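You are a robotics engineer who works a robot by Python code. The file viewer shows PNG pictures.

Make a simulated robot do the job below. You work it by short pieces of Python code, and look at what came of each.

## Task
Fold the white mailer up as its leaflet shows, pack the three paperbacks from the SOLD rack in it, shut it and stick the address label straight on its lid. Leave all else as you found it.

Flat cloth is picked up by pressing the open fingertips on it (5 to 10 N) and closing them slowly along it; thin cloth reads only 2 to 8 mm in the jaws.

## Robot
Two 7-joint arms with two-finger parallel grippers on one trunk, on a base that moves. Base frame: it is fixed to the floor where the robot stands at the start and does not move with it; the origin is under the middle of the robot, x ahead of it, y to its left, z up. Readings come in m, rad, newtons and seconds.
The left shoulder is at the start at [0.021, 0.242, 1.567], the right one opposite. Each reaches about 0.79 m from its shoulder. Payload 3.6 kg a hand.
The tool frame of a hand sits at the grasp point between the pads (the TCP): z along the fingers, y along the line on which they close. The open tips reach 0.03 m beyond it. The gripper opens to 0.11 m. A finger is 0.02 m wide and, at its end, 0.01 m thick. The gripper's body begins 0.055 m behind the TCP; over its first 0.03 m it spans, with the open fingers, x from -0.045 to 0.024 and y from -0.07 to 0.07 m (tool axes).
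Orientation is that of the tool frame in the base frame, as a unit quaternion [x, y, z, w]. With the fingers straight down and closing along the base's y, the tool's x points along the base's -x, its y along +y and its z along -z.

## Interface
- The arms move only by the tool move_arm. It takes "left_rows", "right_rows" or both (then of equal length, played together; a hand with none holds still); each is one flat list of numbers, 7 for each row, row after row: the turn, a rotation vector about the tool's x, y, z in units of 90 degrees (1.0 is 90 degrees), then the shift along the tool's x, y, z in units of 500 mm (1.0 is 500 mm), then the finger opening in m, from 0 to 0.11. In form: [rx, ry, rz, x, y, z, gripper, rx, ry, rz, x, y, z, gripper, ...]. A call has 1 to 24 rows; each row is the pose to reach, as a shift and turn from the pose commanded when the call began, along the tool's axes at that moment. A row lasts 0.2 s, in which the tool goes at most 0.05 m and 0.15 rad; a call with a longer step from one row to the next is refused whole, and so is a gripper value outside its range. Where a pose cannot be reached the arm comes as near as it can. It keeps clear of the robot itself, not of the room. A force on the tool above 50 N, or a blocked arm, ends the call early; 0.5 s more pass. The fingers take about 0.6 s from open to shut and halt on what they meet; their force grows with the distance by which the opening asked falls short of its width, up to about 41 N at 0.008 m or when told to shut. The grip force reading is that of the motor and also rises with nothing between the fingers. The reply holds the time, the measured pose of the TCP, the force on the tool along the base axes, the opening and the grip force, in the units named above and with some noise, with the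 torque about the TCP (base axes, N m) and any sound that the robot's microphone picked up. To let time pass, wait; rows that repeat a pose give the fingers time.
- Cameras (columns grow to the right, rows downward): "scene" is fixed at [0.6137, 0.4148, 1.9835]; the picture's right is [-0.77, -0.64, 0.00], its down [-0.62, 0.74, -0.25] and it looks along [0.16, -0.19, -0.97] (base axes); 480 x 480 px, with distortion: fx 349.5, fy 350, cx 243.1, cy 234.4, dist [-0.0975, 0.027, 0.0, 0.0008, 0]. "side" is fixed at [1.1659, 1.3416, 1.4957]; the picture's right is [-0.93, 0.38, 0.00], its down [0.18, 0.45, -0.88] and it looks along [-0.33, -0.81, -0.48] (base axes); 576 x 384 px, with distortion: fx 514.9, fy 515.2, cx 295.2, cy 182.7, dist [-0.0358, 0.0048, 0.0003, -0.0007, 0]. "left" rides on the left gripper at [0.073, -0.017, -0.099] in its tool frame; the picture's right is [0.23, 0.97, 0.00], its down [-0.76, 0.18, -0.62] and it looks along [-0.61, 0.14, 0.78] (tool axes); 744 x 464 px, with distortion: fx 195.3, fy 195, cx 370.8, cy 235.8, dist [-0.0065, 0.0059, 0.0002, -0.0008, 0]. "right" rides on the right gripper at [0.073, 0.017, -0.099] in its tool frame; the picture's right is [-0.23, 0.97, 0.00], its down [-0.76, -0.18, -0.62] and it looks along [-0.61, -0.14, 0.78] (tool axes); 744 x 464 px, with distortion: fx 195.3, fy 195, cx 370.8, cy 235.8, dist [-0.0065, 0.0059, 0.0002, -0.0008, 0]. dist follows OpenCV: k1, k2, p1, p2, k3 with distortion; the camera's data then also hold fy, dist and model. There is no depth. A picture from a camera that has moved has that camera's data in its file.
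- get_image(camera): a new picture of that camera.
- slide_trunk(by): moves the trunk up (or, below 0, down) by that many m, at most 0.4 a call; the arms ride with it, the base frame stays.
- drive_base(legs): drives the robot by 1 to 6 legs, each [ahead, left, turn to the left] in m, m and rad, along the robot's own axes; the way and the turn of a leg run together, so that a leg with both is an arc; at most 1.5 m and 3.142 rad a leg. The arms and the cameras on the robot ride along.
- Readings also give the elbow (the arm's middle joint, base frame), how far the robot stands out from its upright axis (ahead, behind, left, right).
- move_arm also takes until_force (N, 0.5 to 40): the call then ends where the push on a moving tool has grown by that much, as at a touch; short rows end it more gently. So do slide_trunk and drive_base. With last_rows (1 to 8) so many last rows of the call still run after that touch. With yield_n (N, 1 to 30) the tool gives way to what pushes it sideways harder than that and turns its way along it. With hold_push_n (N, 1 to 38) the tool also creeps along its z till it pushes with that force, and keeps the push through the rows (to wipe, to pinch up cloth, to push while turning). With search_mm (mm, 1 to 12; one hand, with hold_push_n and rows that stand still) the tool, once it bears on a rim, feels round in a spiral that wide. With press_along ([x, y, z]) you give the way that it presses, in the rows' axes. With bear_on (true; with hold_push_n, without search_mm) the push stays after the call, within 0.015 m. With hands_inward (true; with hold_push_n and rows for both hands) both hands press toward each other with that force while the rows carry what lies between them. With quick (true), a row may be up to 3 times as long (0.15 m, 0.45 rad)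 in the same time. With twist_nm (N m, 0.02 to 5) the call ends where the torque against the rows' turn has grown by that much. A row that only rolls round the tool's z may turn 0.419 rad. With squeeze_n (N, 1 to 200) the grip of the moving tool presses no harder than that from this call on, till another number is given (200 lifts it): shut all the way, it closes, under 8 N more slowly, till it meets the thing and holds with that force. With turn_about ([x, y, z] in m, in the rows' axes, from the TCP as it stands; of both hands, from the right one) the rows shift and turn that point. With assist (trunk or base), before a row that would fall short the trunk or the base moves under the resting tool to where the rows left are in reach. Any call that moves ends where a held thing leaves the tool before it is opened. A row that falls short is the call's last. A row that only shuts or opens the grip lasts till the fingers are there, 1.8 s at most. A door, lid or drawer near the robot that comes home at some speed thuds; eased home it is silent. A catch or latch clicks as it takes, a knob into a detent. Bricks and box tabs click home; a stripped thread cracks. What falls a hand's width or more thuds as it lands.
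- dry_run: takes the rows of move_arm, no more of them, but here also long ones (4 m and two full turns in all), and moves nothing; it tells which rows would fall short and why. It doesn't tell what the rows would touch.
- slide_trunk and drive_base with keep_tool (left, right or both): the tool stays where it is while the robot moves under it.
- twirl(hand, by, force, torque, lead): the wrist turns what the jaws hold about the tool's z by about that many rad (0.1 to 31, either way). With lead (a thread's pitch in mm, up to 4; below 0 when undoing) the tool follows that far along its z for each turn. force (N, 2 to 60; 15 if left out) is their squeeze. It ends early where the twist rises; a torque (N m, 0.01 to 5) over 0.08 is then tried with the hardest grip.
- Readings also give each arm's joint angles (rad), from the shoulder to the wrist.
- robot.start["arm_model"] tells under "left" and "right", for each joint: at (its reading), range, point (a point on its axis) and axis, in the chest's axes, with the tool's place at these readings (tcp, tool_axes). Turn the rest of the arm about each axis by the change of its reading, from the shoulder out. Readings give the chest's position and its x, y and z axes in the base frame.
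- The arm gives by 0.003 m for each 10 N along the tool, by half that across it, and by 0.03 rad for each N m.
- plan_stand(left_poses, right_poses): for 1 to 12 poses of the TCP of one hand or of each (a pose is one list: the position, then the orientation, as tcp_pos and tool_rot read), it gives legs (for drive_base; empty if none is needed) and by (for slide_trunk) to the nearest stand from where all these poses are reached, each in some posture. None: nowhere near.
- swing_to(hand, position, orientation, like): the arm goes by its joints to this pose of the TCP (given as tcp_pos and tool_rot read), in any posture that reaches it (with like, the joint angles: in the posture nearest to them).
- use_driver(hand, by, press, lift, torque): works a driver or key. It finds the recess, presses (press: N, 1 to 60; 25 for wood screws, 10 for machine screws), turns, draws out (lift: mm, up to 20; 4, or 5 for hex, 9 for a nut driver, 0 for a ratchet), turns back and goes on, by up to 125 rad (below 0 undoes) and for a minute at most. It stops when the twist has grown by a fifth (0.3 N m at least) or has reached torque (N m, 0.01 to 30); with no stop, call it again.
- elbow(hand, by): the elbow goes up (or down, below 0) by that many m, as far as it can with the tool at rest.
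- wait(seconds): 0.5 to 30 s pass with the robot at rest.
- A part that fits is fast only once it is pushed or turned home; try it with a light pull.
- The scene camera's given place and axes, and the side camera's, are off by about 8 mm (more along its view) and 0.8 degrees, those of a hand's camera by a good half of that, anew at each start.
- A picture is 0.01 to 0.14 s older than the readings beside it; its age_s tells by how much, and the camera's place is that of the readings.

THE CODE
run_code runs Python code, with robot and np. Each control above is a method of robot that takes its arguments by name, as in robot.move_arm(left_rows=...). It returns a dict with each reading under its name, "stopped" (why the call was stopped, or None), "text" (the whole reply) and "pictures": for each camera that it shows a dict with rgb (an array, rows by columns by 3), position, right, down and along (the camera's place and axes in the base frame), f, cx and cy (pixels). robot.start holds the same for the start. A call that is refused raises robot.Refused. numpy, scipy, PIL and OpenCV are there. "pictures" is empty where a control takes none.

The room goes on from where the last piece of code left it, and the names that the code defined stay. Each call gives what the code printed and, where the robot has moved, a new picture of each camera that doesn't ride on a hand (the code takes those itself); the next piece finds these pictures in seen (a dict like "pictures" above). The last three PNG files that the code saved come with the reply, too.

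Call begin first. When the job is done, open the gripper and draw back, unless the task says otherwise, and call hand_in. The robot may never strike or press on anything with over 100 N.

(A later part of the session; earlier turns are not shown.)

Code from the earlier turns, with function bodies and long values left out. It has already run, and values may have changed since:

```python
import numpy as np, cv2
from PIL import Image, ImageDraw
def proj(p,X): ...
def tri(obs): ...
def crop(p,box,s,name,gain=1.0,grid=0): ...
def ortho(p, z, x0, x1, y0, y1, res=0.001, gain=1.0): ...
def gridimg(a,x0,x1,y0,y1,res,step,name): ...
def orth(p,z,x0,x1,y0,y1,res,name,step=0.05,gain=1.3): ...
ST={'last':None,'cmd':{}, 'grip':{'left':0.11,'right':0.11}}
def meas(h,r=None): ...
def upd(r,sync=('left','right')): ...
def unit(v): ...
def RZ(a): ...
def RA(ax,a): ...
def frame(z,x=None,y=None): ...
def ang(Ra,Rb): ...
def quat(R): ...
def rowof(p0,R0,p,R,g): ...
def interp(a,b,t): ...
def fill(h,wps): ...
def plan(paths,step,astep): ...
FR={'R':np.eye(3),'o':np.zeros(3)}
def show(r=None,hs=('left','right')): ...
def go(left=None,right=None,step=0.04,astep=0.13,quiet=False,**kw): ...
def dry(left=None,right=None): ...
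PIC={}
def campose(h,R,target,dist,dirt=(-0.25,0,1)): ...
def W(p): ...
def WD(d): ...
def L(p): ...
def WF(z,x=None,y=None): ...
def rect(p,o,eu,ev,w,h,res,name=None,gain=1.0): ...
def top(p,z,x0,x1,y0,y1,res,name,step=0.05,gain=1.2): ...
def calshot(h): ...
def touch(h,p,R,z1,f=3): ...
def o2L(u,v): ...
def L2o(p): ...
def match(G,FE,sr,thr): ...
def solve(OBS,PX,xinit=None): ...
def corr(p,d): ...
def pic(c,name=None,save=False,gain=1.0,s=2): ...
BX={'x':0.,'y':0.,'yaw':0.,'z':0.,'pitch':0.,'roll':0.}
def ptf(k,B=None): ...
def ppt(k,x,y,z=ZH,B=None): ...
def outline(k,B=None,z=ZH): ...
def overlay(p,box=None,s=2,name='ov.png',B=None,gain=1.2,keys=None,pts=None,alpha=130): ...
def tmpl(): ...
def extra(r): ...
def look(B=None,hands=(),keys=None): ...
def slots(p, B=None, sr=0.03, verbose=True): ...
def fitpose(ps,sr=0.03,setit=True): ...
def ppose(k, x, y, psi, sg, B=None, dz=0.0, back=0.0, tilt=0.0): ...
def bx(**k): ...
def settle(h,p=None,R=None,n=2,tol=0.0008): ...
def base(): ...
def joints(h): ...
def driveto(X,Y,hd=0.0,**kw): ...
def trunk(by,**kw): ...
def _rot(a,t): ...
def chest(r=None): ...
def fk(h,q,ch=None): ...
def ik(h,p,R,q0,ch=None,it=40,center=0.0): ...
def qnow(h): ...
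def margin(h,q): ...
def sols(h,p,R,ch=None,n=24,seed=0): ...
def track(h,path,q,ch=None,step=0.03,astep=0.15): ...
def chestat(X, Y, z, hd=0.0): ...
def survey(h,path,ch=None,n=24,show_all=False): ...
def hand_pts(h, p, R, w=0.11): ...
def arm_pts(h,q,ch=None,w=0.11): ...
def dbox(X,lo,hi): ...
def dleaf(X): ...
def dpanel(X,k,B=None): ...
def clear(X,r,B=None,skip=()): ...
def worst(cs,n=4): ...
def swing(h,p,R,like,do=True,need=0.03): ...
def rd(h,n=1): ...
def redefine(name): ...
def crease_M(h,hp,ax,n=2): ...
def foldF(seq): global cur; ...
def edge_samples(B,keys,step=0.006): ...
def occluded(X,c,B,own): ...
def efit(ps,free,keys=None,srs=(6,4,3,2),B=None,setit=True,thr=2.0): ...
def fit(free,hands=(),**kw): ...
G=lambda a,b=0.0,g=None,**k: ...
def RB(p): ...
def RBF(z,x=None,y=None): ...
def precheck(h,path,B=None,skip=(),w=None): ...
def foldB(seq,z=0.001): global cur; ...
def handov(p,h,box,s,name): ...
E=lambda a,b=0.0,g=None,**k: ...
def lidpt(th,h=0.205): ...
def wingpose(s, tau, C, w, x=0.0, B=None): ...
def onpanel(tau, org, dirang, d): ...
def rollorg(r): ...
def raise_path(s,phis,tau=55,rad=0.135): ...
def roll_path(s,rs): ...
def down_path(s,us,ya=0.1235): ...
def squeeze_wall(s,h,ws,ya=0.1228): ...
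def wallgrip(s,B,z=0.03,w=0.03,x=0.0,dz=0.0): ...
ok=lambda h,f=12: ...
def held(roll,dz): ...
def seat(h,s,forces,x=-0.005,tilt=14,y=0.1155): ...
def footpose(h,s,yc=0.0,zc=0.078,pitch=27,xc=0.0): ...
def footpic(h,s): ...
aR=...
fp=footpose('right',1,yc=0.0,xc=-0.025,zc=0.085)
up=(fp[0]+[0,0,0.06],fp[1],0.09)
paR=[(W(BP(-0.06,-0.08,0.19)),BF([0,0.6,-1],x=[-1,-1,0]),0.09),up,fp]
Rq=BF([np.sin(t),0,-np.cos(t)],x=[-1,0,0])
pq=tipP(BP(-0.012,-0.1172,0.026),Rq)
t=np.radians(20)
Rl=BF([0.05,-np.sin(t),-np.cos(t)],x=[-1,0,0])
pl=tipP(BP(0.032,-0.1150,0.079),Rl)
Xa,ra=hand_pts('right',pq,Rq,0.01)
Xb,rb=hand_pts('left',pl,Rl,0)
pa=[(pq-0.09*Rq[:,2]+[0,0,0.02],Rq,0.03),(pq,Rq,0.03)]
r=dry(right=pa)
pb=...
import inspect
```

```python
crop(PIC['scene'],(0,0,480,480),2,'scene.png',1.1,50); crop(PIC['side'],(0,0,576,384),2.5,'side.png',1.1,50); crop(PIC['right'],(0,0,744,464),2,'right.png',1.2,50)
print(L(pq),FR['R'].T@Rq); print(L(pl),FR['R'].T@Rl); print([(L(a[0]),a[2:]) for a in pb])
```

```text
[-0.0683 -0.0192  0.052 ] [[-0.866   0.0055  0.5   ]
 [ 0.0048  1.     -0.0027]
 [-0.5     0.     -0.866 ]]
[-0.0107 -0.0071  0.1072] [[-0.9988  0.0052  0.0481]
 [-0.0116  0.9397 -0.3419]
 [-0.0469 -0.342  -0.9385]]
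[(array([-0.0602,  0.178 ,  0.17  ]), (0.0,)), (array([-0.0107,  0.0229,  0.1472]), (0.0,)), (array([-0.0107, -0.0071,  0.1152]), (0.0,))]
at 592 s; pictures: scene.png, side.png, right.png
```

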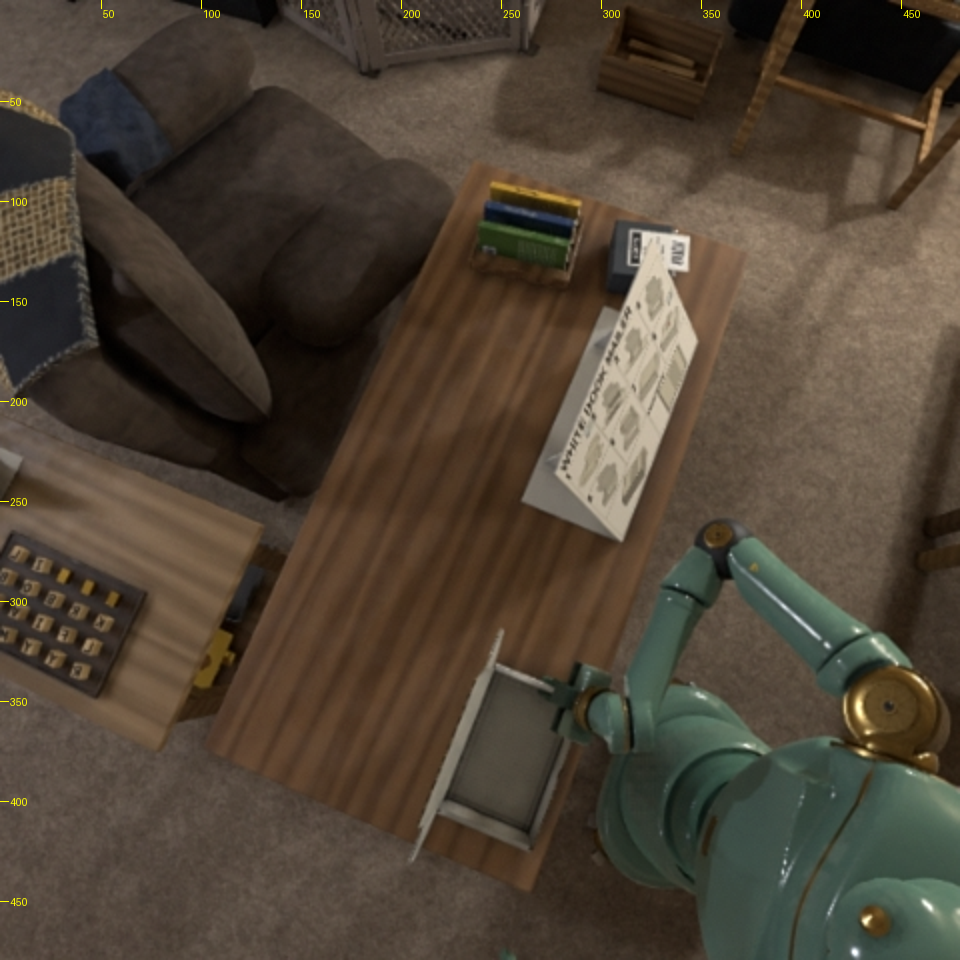

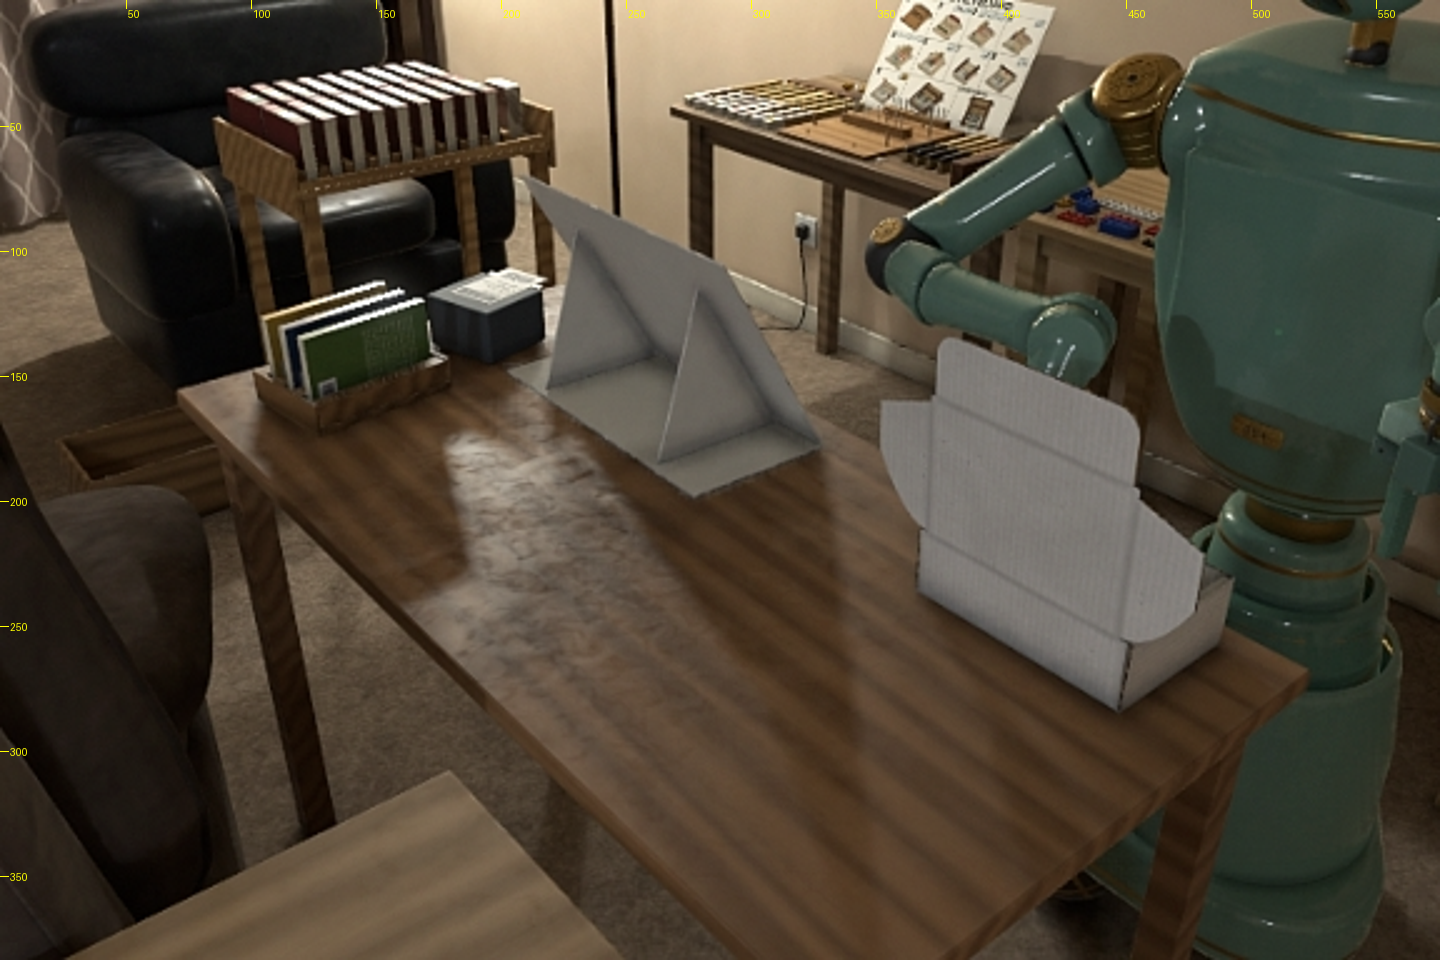

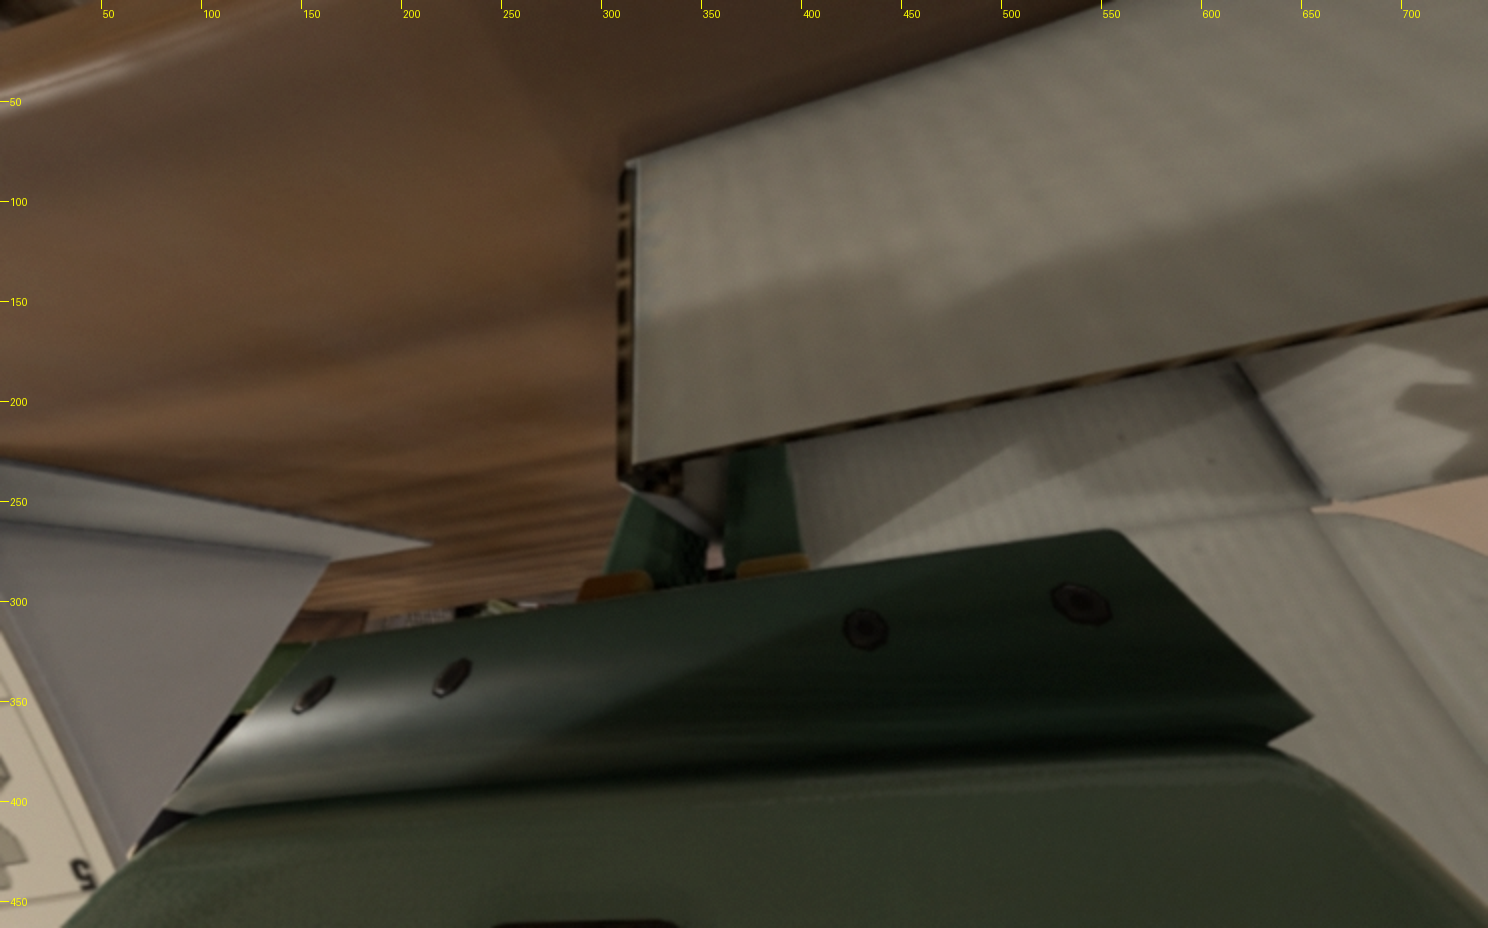

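```python
def hh(Xa,ra,Xb,rb):
    D=np.linalg.norm(Xa[:,None]-Xb[None],axis=2)-ra[:,None]-rb[None]; i,j=np.unravel_index(D.argmin(),D.shape); return round(float(D[i,j]),3),int(i),int(j)
Xr,rr=arm_pts('right',qnow('right'),w=0.009)
for tilt in (20,30,40,50):
    for yaw in (0,-15,-30):
        t=np.radians(tilt); R=FR['R']@RZ(BX['yaw']+yaw*0)@RA([0,np.sin(t),np.cos(t)],yaw)@frame([0.03,-np.sin(t),-np.cos(t)],x=[-1,0,0])
        p=tipP(BP(0.030,-0.1135,0.081),R); X,r=hand_pts('left',p,R,0.0)
        q,e,P=ik('left',p,R,qnow('left'),it=80,center=0.1)
        print(tilt,yaw,hh(X,r,Xr,rr),worst([clear(X,r,None,('SR','MR','IR','eFR','eBR'))],3),round(e,4),round(margin('left',q),2))
```

```text
20 0 (-0.002, 62, 61) [('lid', 0.01), ('dR', 0.016), ('T', 0.017)] 0.0 0.46
20 -15 (0.009, 62, 61) [('lid', 0.007), ('dR', 0.017), ('T', 0.017)] 0.0 0.46
20 -30 (0.027, 62, 52) [('lid', 0.004), ('T', 0.017), ('dR', 0.021)] 0.0 0.46
30 0 (0.011, 62, 61) [('lid', 0.009), ('T', 0.016), ('dR', 0.028)] 0.0 0.56
30 -15 (0.023, 62, 52) [('lid', 0.007), ('T', 0.016), ('dR', 0.026)] 0.0 0.56
30 -30 (0.026, 62, 52) [('lid', 0.003), ('T', 0.016), ('dR', 0.028)] 0.0 0.56
40 0 (0.025, 62, 52) [('lid', 0.008), ('T', 0.015), ('dR', 0.036)] 0.0 0.64
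40 -15 (0.023, 62, 52) [('lid', 0.006), ('T', 0.015), ('dR', 0.035)] 0.0 0.64
40 -30 (0.029, 29, 59) [('lid', 0.002), ('T', 0.014), ('dR', 0.035)] 0.0 0.64
50 0 (0.024, 62, 52) [('lid', 0.007), ('T', 0.017), ('B', 0.033)] 0.0 0.7
50 -15 (0.028, 62, 52) [('lid', 0.005), ('T', 0.017), ('B', 0.024)] 0.0 0.7
50 -30 (0.035, 29, 59) [('lid', 0.001), ('T', 0.016), ('B', 0.023)] 0.0 0.69
at 592 s; pictures: none, as the robot has not moved
```

```python
t=np.radians(36); Rl=BF([0.03,-np.sin(t),-np.cos(t)],x=[-1,0,0])
pl=tipP(BP(0.028,-0.1135,0.081),Rl)
pb=[(W(BP(-0.03,0.08,0.17)),Rl,0.0),(pl+WD([-0.005,0.03,0.04]),Rl,0.0),(pl+WD([0,0,0.009]),Rl,0.0)]
precheck('left',pb,skip=('SR','MR','IR','eFR','eBR'),arm=True)
print([hh(*hand_pts('left',p,R,0.0),Xr,rr) for p,R,g in plan({'left':pb},0.02,0.1)['left'][-8:]])
dry(left=pb)
go(left=pb,step=0.03)
p=pic('left'); overlay(p,(0,0,744,464),2,'left.png')
```

```text
ik err 0.0 marg 0.27 qend [ 1.4   0.22 -1.44  1.48  1.74 -1.16  1.49]
  clear [('lid', 0.011), ('T', 0.018), ('dR', 0.037), ('B', 0.041)]
  arm [('T', 0.02), ('lid', 0.03), ('dL', 0.064), ('dR', 0.103)]
[(0.055, 13, 28), (0.048, 13, 28), (0.046, 13, 28), (0.043, 13, 35), (0.039, 13, 35), (0.039, 13, 35), (0.029, 62, 61), (0.02, 62, 61)]
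dry: every row is in reach
left p [-0.0134  0.0013  0.1118] z [ 0.02 -0.58 -0.81] x [-1.   -0.01 -0.02] F [ 0.7 -0.8 -0.3] T [ 0.01 -0.03 -0.04] w 0.0 gf 31.7
at 596 s; pictures: scene, side, left.png
```

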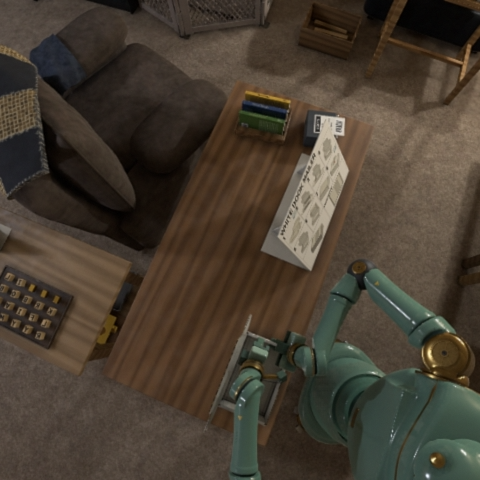

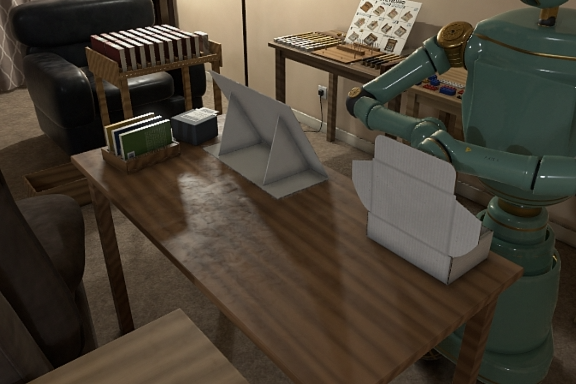

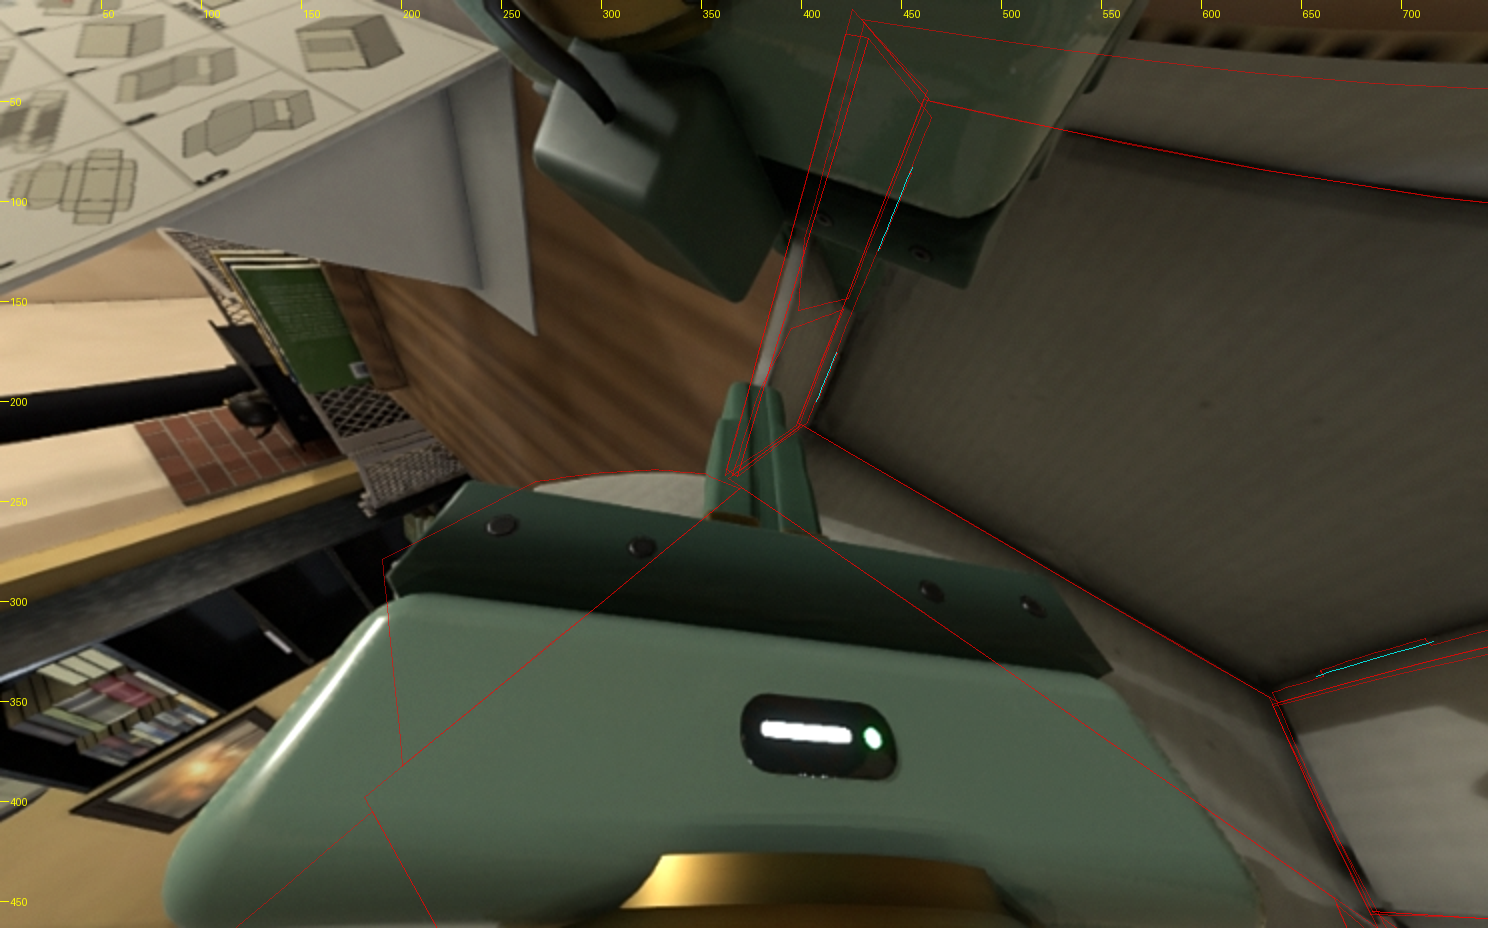

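```python
go(left=[(pl-[0,0,0.008],Rl,0.0)],step=0.002,until_force=2)
p,R=ST['cmd']['left']; go(left=[(p,R)]*5,hold_push_n=12,bear_on=True,press_along=[float(v) for v in R.T@[0,0,-1.]])
for sq in (20,10,5):
    go(right=[(None,None,0.0)]*4,squeeze_n=sq,quiet=True); print(sq); show()
```

```text
>> stopped in row 9 (left hand): the force on the tool changed by as much as was asked; the commanded pose now lies on the row's line, as far along as the tool got
left p [-0.0151  0.0018  0.1002] z [ 0.02 -0.58 -0.81] x [-1.   -0.01 -0.02] F [ 0.6 -0.1 -0.2] T [ 0.05 -0.05 -0.01] w 0.0 gf 31.8
left p [-0.0134  0.0021  0.099 ] z [ 0.02 -0.6  -0.8 ] x [-1.   -0.01 -0.02] F [-1.6  1.  12.4] T [-0.19  0.13 -0.05] w 0.0 gf 31.8
20
left p [-0.0134  0.0021  0.099 ] z [ 0.02 -0.6  -0.8 ] x [-1.   -0.01 -0.02] F [-1.9  1.6 12.1] T [-0.21  0.12 -0.02] w 0.0 gf 31.8
right p [-0.0693 -0.0203  0.0536] z [ 0.5  -0.   -0.87] x [-0.87  0.   -0.5 ] F [ 4.  -1.4 -0.6] T [-0.02 -0.22  0.01] w 0.0088 gf 21.6
10
left p [-0.0135  0.0021  0.0985] z [ 0.02 -0.59 -0.81] x [-1.   -0.01 -0.02] F [-2.   2.5 10.5] T [-0.16  0.13 -0.07] w 0.0 gf 32.1
right p [-0.0693 -0.0203  0.0536] z [ 0.5  -0.   -0.87] x [-0.87  0.   -0.5 ] F [ 4.  -2.7 -0.7] T [ 0.   -0.02  0.08] w 0.0094 gf 10.1
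  >> heard: click, click
5
left p [-0.0133  0.0039  0.0987] z [ 0.02 -0.59 -0.81] x [-1.   -0.01 -0.02] F [-2.6  2.4 13.2] T [-0.16  0.19 -0.09] w 0.0 gf 32.0
right p [-0.0694 -0.0203  0.0536] z [ 0.5  -0.   -0.87] x [-0.87  0.   -0.5 ] F [ 2.9 -3.  -0.1] T [0.05 0.04 0.01] w 0.0096 gf 5.2
at 602 s; pictures: scene, side
```

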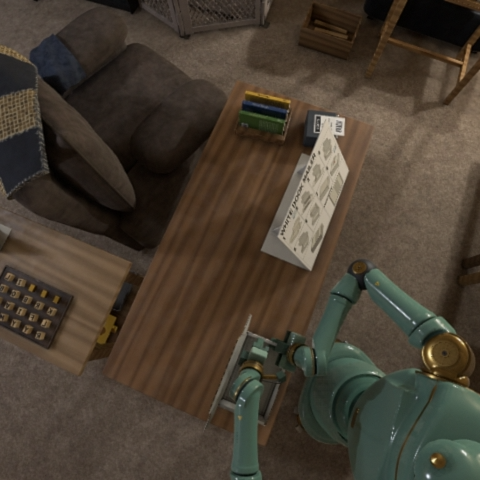

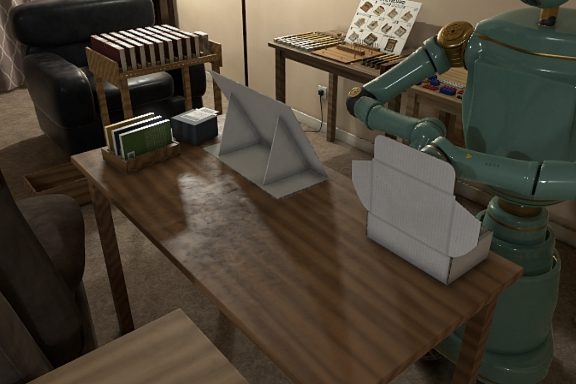

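```python
upd(ST['last'],sync=('left',))
p,R=ST['cmd']['left']; go(left=[(p,R)]*4,hold_push_n=18,bear_on=True,press_along=[float(v) for v in R.T@[0,0,-1.]])
go(right=[(None,None,0.024)]*3)
upd(ST['last']); p,R=ST['cmd']['left']
go(left=[(p+WD([0,0.004,0.012]),R),(pl+WD([-0.005,0.03,0.04]),Rl,0.0),(W(BP(-0.03,0.08,0.17)),Rl,0.0)],step=0.02)
p,R=ST['cmd']['right']
go(right=[(p-R[:,2]*0.05+[0,0,0.02],R,0.024),(p-R[:,2]*0.09+WD([0,-0.05,0.06]),R,0.024)],step=0.025,squeeze_n=41)
fit('x y yaw lid',hands=('left',))
```

```text
left p [-0.0133  0.004   0.0984] z [ 0.02 -0.6  -0.8 ] x [-1.   -0.01 -0.02] F [-2.5  3.1 18.2] T [-0.28  0.22 -0.1 ] w 0.0 gf 31.6
right p [-0.0678 -0.0216  0.0517] z [ 0.5  -0.   -0.87] x [-0.87  0.   -0.5 ] F [-0.7 -0.1 -0.4] T [ 0.01 -0.01 -0.05] w 0.0234 gf 0.1
  off left 0.0076 0.02
left p [-0.0715  0.175   0.1631] z [ 0.03 -0.57 -0.82] x [-1.   -0.01 -0.03] F [-0.1  0.1  0.8] T [-0.03  0.02  0.01] w 0.0 gf 32.1
  >> right hand out of reach, approached as far as the arm can: row 7 (row 7: joint 4 at its end (1 is at the shoulder); short by 0.013 m and 0.0 rad)
  off right 0.0102 0.002
right p [-0.1117 -0.0636  0.1829] z [ 0.5  -0.   -0.87] x [-0.87  0.   -0.5 ] F [ 0.4 -0.1  0.4] T [0.01 0.02 0.  ] w 0.0234 gf 0.1
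fit {'x': -0.041, 'y': 0.0946, 'yaw': -0.0, 'lid': -3.1} med px 0.36 n 454
at 611 s; pictures: scene, side
```

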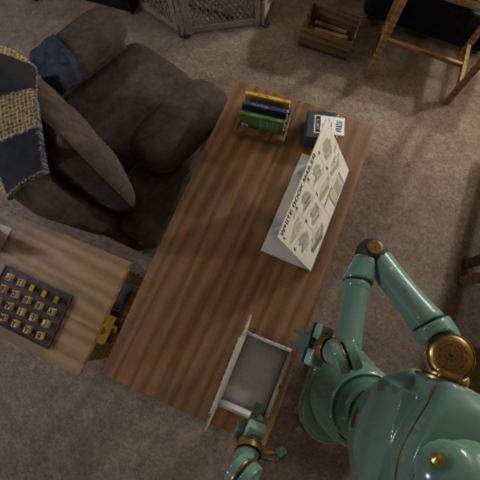

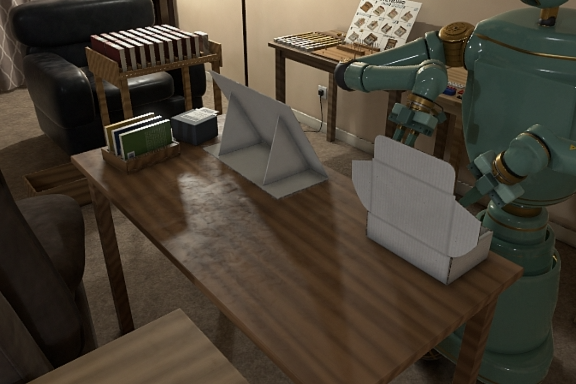

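```python
pr=[(W([-0.10,-0.19,0.17]),WF([0.2,0,-1],x=[-1,0,0]),0.05)]
precheck('right',pr,arm=True); dry(right=pr); go(right=pr)
fp=footpose('left',-1,yc=0,xc=-0.025,zc=0.085); up=(fp[0]+[0,0,0.06],fp[1],0.09)
path=[(W(BP(-0.06,0.08,0.19)),BF([0,-0.6,-1],x=[-1,1,0]),0.09),up,fp]
precheck('left',path,arm=True); Xr,rr=arm_pts('right',qnow('right'),w=0.05)
print(min(hh(*hand_pts('left',p,R,0.09),Xr,rr) for p,R,g in plan({'left':path},0.02,0.1)['left'])); dry(left=path)
```

```text
ik err 0.009 marg 0.03 qend [ 1.23  1.18 -1.06  2.3   1.9  -1.97  1.69]
  clear [('leaf', 0.071), ('MR', 0.078), ('SR', 0.079), ('IR', 0.082)]
  arm [('leaf', 0.151), ('dR', 0.208), ('T', 0.216), ('lid', 0.232)]
dry: every row is in reach
right p [-0.0977 -0.1919  0.1683] z [ 0.19  0.01 -0.98] x [-0.98 -0.   -0.19] F [0.3 0.3 1.1] T [ 0.01 -0.01 -0.01] w 0.0504 gf 0.1
  ik err 0.0 marg 0.37 qend [ 1.01  0.26 -1.17  1.55  1.71 -0.86 -0.5 ]
  clear [('MR', 0.015), ('SR', 0.016), ('eBR', 0.018), ('IR', 0.018)]
  arm [('lid', 0.046), ('T', 0.051), ('ML', 0.063), ('dL', 0.065)]
(0.096, 12, 5)
dry: every row is in reach
at 612 s; pictures: scene, side
```

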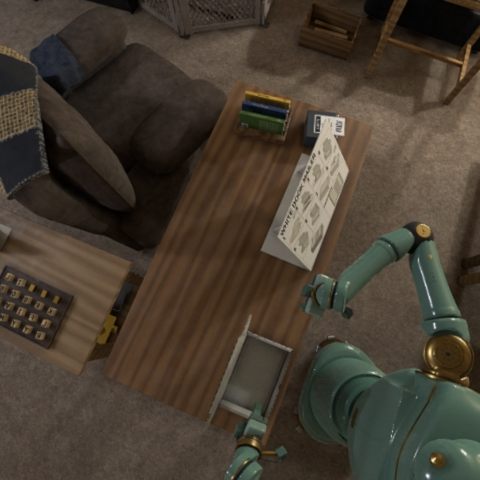

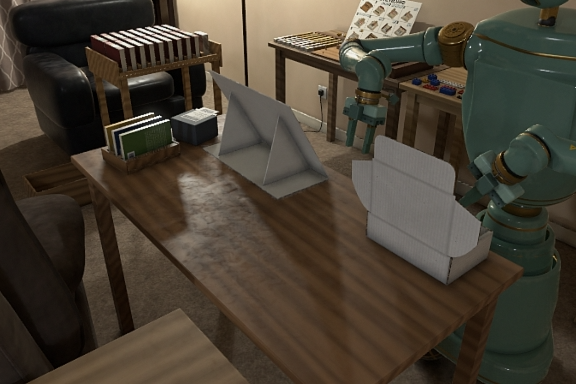

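```python
go(left=path,step=0.03)
a,P=footpic('left',-1); Image.fromarray(a).save('foot.png'); crop(P,(0,0,744,464),2,'left.png',1.5,50)
go(left=[up,path[0]],step=0.03)
```

```text
left p [-0.0488 -0.026   0.1073] z [-0.   -0.89 -0.46] x [-0.    0.46 -0.89] F [-0.1  1.  -0.2] T [ 0.03 -0.04  0.03] w 0.0899 gf 0.0
left p [-0.1012  0.175   0.1912] z [ 0.   -0.51 -0.86] x [-0.76  0.55 -0.33] F [-1.3  0.1  0.8] T [ 0.    0.   -0.02] w 0.0899 gf 0.0
at 618 s; pictures: scene, side, foot.png, left.png
```

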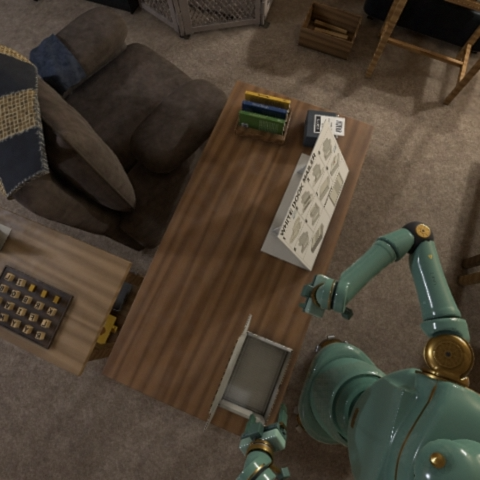

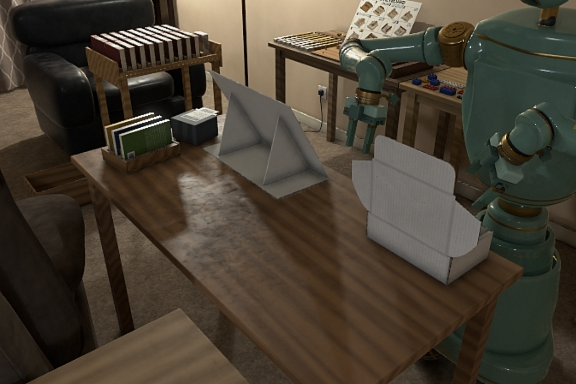

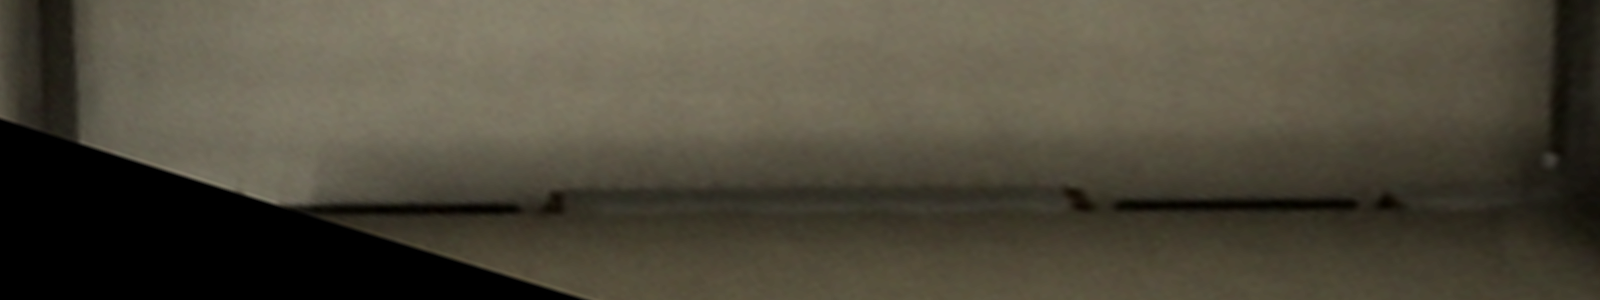

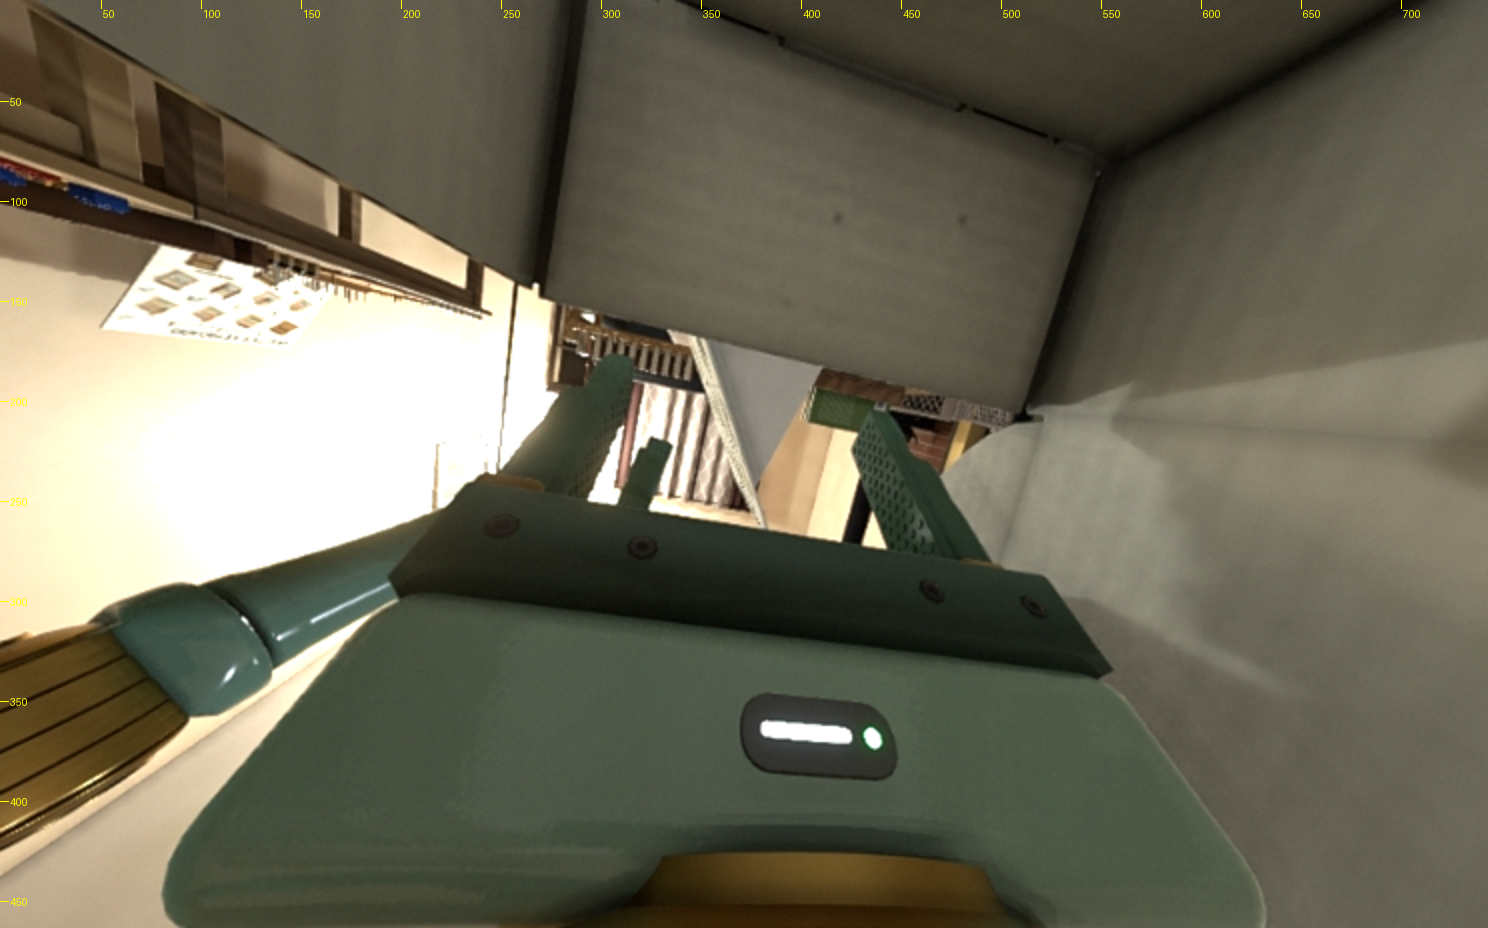

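```python
import os,glob
print(list(PIC.keys())); print(sorted(glob.glob('*.png'),key=os.path.getmtime)[-20:])
PF_R1=P
crop(P,(330,0,570,110),6,'c1.png',2.0,20)
p=PIC['right']; print(L(p['position']))
```

```text
['right', 'rk1', 'left', 'scene', 'side']
['m.png', 't2.png', 't3.png', 't1.png', 'ov1.png', 'ov2.png', 'c.png', 'l0.png', 'l1.png', 'fx0.png', 'r0.png', 'r1.png', 'fx.png', 'a.png', 'b.png', 'scene.png', 'side.png', 'right.png', 'foot.png', 'left.png']
[-0.1681  0.0014  0.0991]
at 618 s; pictures: c1.png
```

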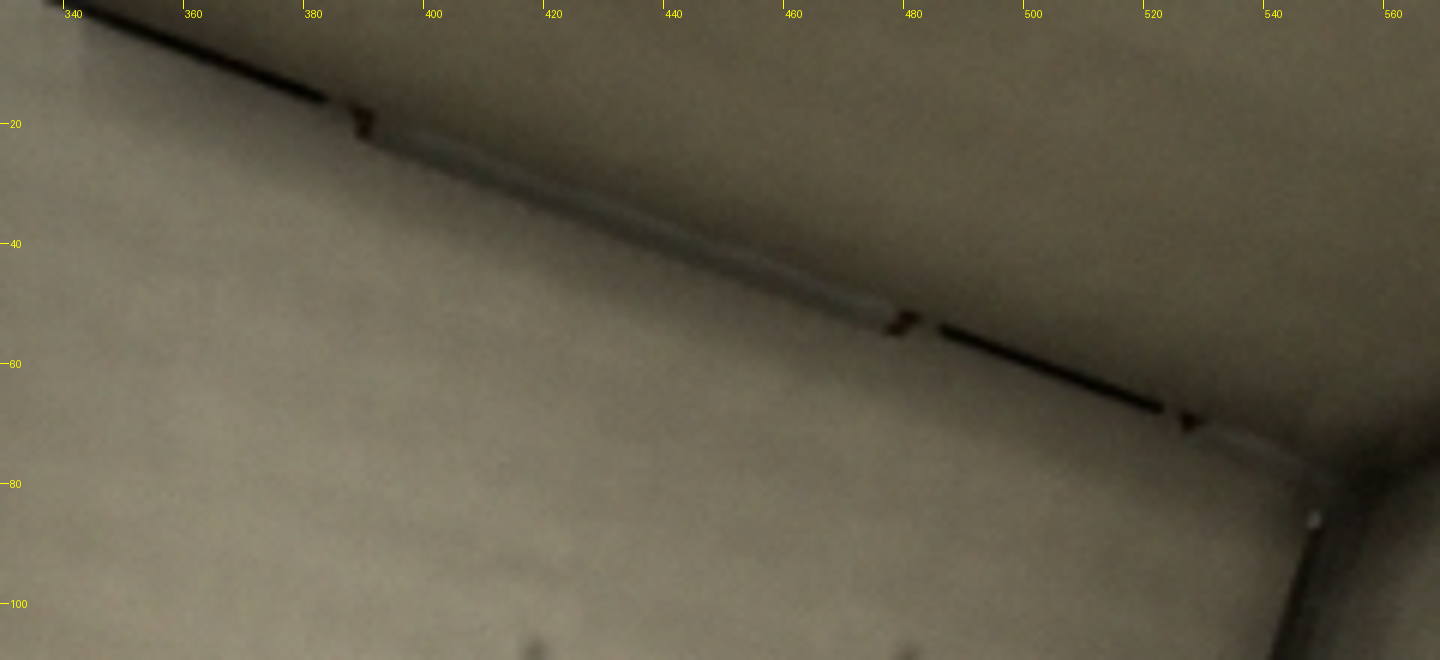

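View /workdir/runs/start0/a.png

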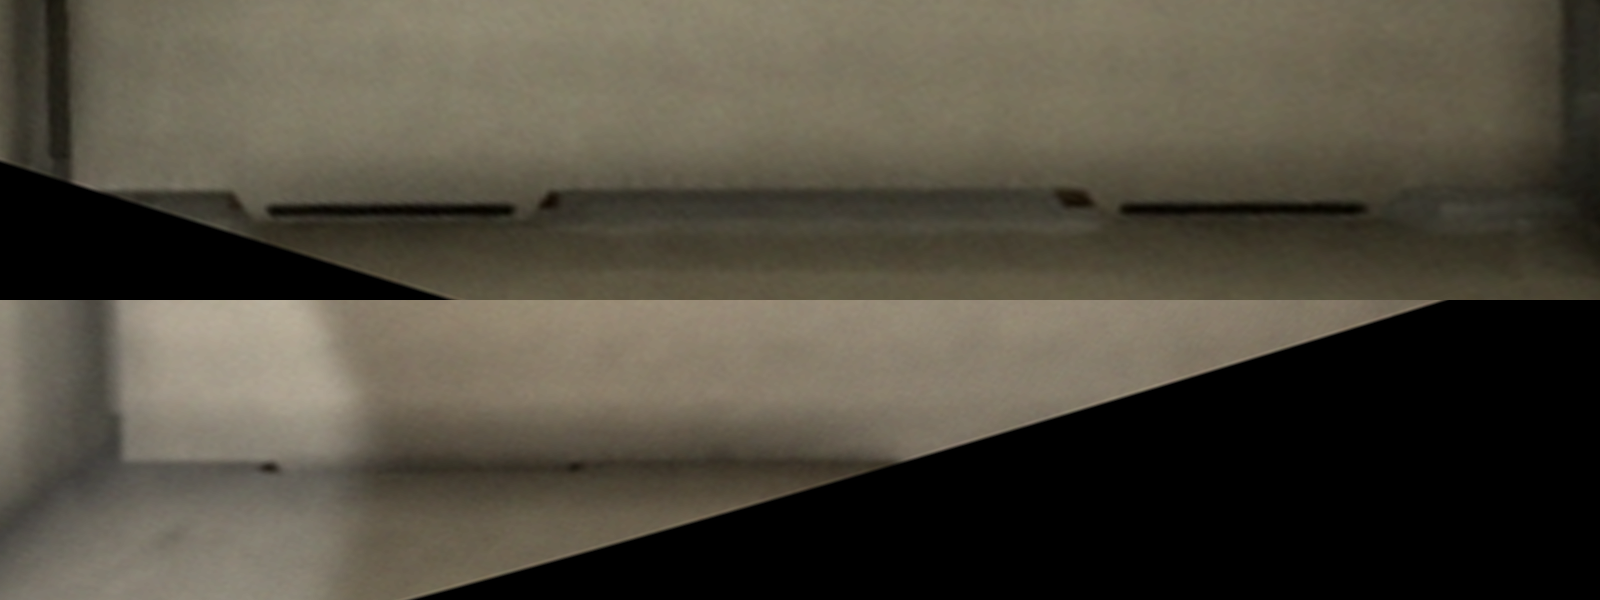

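View /workdir/runs/start0/b.png

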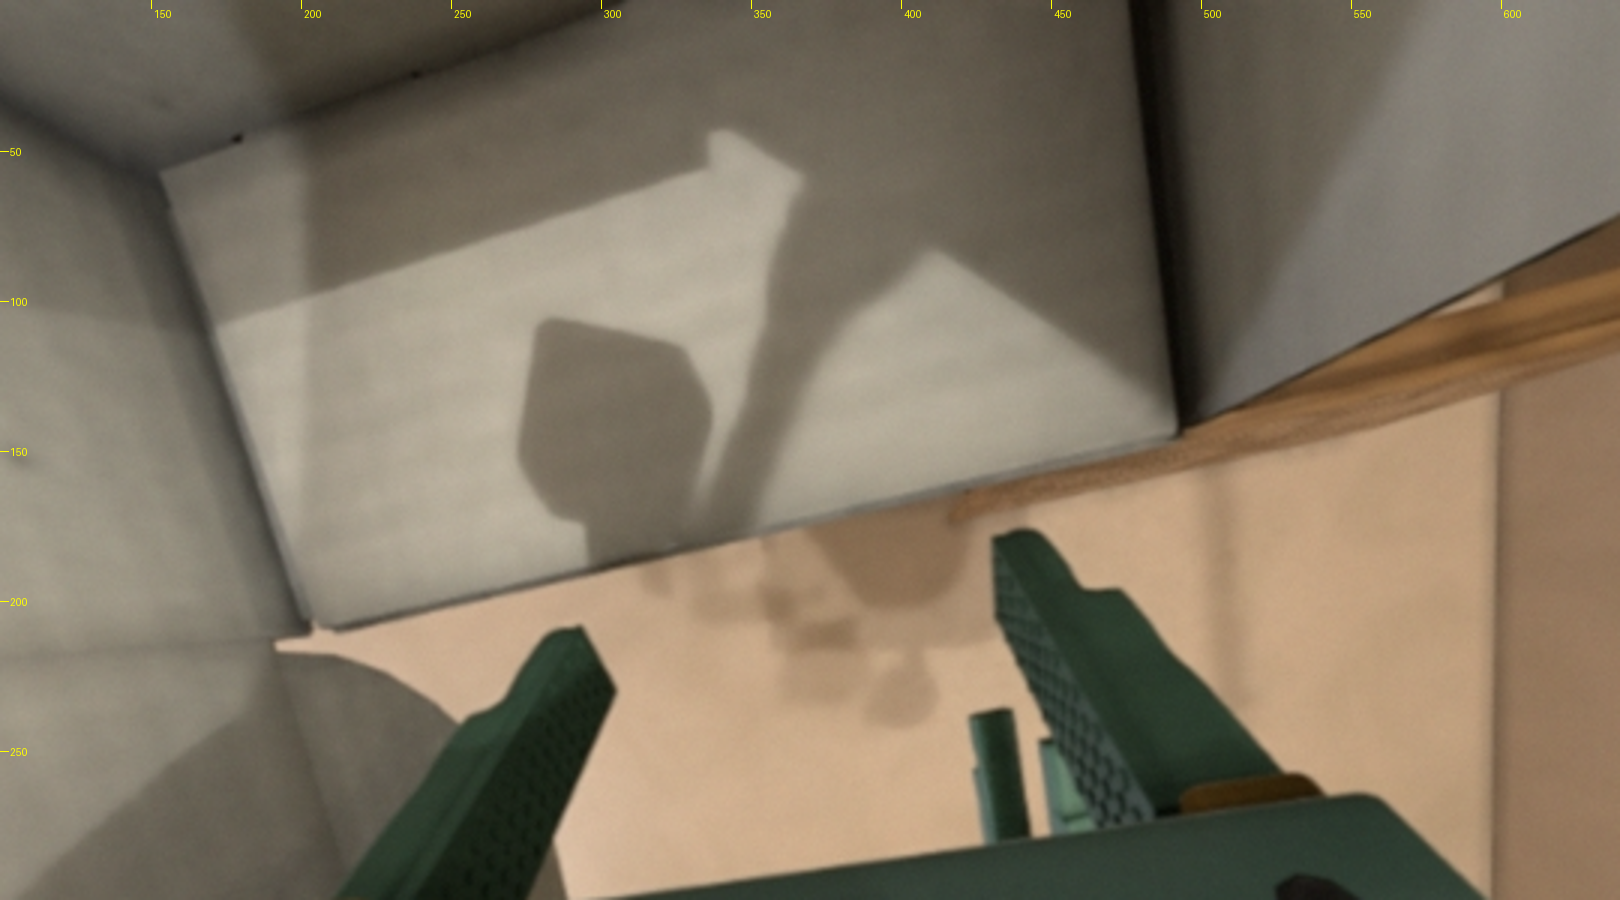

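```python
t=np.radians(14); R=BF([0,-np.sin(t),-np.cos(t)],x=[-1,0,0])
pp=[(tipP(BP(-0.02,-0.05,0.15),R),R,0.0),(tipP(BP(-0.005,-0.1155,0.12),R),R,0.0),(tipP(BP(-0.005,-0.1155,0.086),R),R,0.0)]
precheck('left',pp,skip=('SR','MR','IR','eFR','eBR'),arm=True); print(min(hh(*hand_pts('left',p,R_,0.0),Xr,rr) for p,R_,g in plan({'left':pp},0.02,0.1)['left']))
go(left=pp[:1]); seat('left',-1,(4,8,14,20,28))
```

```text
ik err 0.0 marg 0.36 qend [ 1.58  0.01 -1.61  1.39  1.88 -1.5   1.82]
  clear [('lid', 0.044), ('dR', 0.044), ('T', 0.048), ('F', 0.062)]
  arm [('T', 0.052), ('lid', 0.072), ('dR', 0.085), ('dL', 0.118)]
(0.07, 29, 28)
left p [-0.0614  0.0494  0.1768] z [-0.   -0.24 -0.97] x [-1. -0.  0.] F [-0.3  0.9  0.2] T [-0.03 -0.01  0.03] w 0.0 gf 31.7
  >> stopped in row 6 (left hand): the force on the tool changed by as much as was asked; the commanded pose now lies on the row's line, as far along as the tool got
left p [-0.0463 -0.0132  0.1061] z [ 0.   -0.24 -0.97] x [-1. -0. -0.] F [-0.4 -0.2  0.3] T [-0.   -0.04  0.02] w 0.0 gf 32.4
left p [-0.0463 -0.0132  0.1057] z [ 0.   -0.24 -0.97] x [-1. -0.  0.] F [-0.6 -0.1  2.2] T [ 0.    0.04 -0.01] w 0.0 gf 31.9
left p [-0.0462 -0.0115  0.1064] z [-0.   -0.25 -0.97] x [-1. -0.  0.] F [-1.4  1.   8.6] T [-0.01  0.07 -0.01] w 0.0 gf 32.8
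left p [-0.0462 -0.0112  0.1063] z [-0.   -0.25 -0.97] x [-1. -0.  0.] F [ 0.1  0.8 13.4] T [-0.03  0.05  0.01] w 0.0 gf 31.4
left p [-0.0467 -0.0128  0.1053] z [-0.   -0.25 -0.97] x [-1.  0.  0.] F [ 0.6  0.  19. ] T [-0.09  0.17 -0.04] w 0.0 gf 32.2
left p [-0.046  -0.0135  0.1028] z [ 0.   -0.25 -0.97] x [-1. -0.  0.] F [ 0.1  1.6 29.3] T [-0.11  0.15  0.  ] w 0.0 gf 32.1
  off left 0.0113 0.014
at 630 s; pictures: scene, side
```

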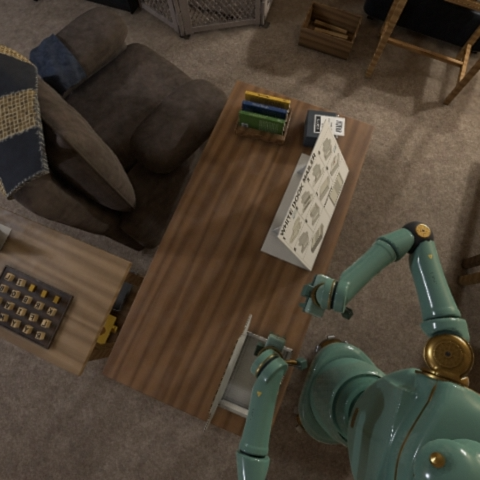

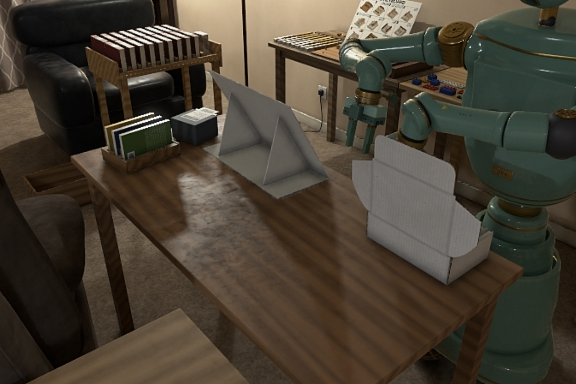

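```python
upd(robot.wait(seconds=0.5)); go(left=[pp[0],path[0]],step=0.04,quiet=True)
fit('x y yaw lid',hands=('left',))
fp=footpose('left',-1,yc=0,xc=-0.025,zc=0.085); up=(fp[0]+[0,0,0.06],fp[1],0.09)
go(left=[up,fp],step=0.03)
a2,P=footpic('left',-1); Image.fromarray(np.vstack([a,a2])).save('foot.png'); crop(P,(200,0,600,260),4,'left.png',1.7,50)
go(left=[up,path[0]],step=0.03)
```

```text
fit {'x': -0.0408, 'y': 0.0968, 'yaw': -0.7, 'lid': -2.8} med px 0.48 n 435
left p [-0.0469 -0.0206  0.1029] z [-0.01 -0.89 -0.45] x [ 0.01  0.45 -0.89] F [ 0.2 -1.4 -0.2] T [0.01 0.03 0.02] w 0.0896 gf 0.1
left p [-0.1003  0.1732  0.19  ] z [ 0.01 -0.52 -0.86] x [-0.76  0.55 -0.34] F [-0.2  0.4 -0.3] T [ 0.03 -0.01 -0.02] w 0.0896 gf 0.0
at 638 s; pictures: scene, side, foot.png, left.png
```

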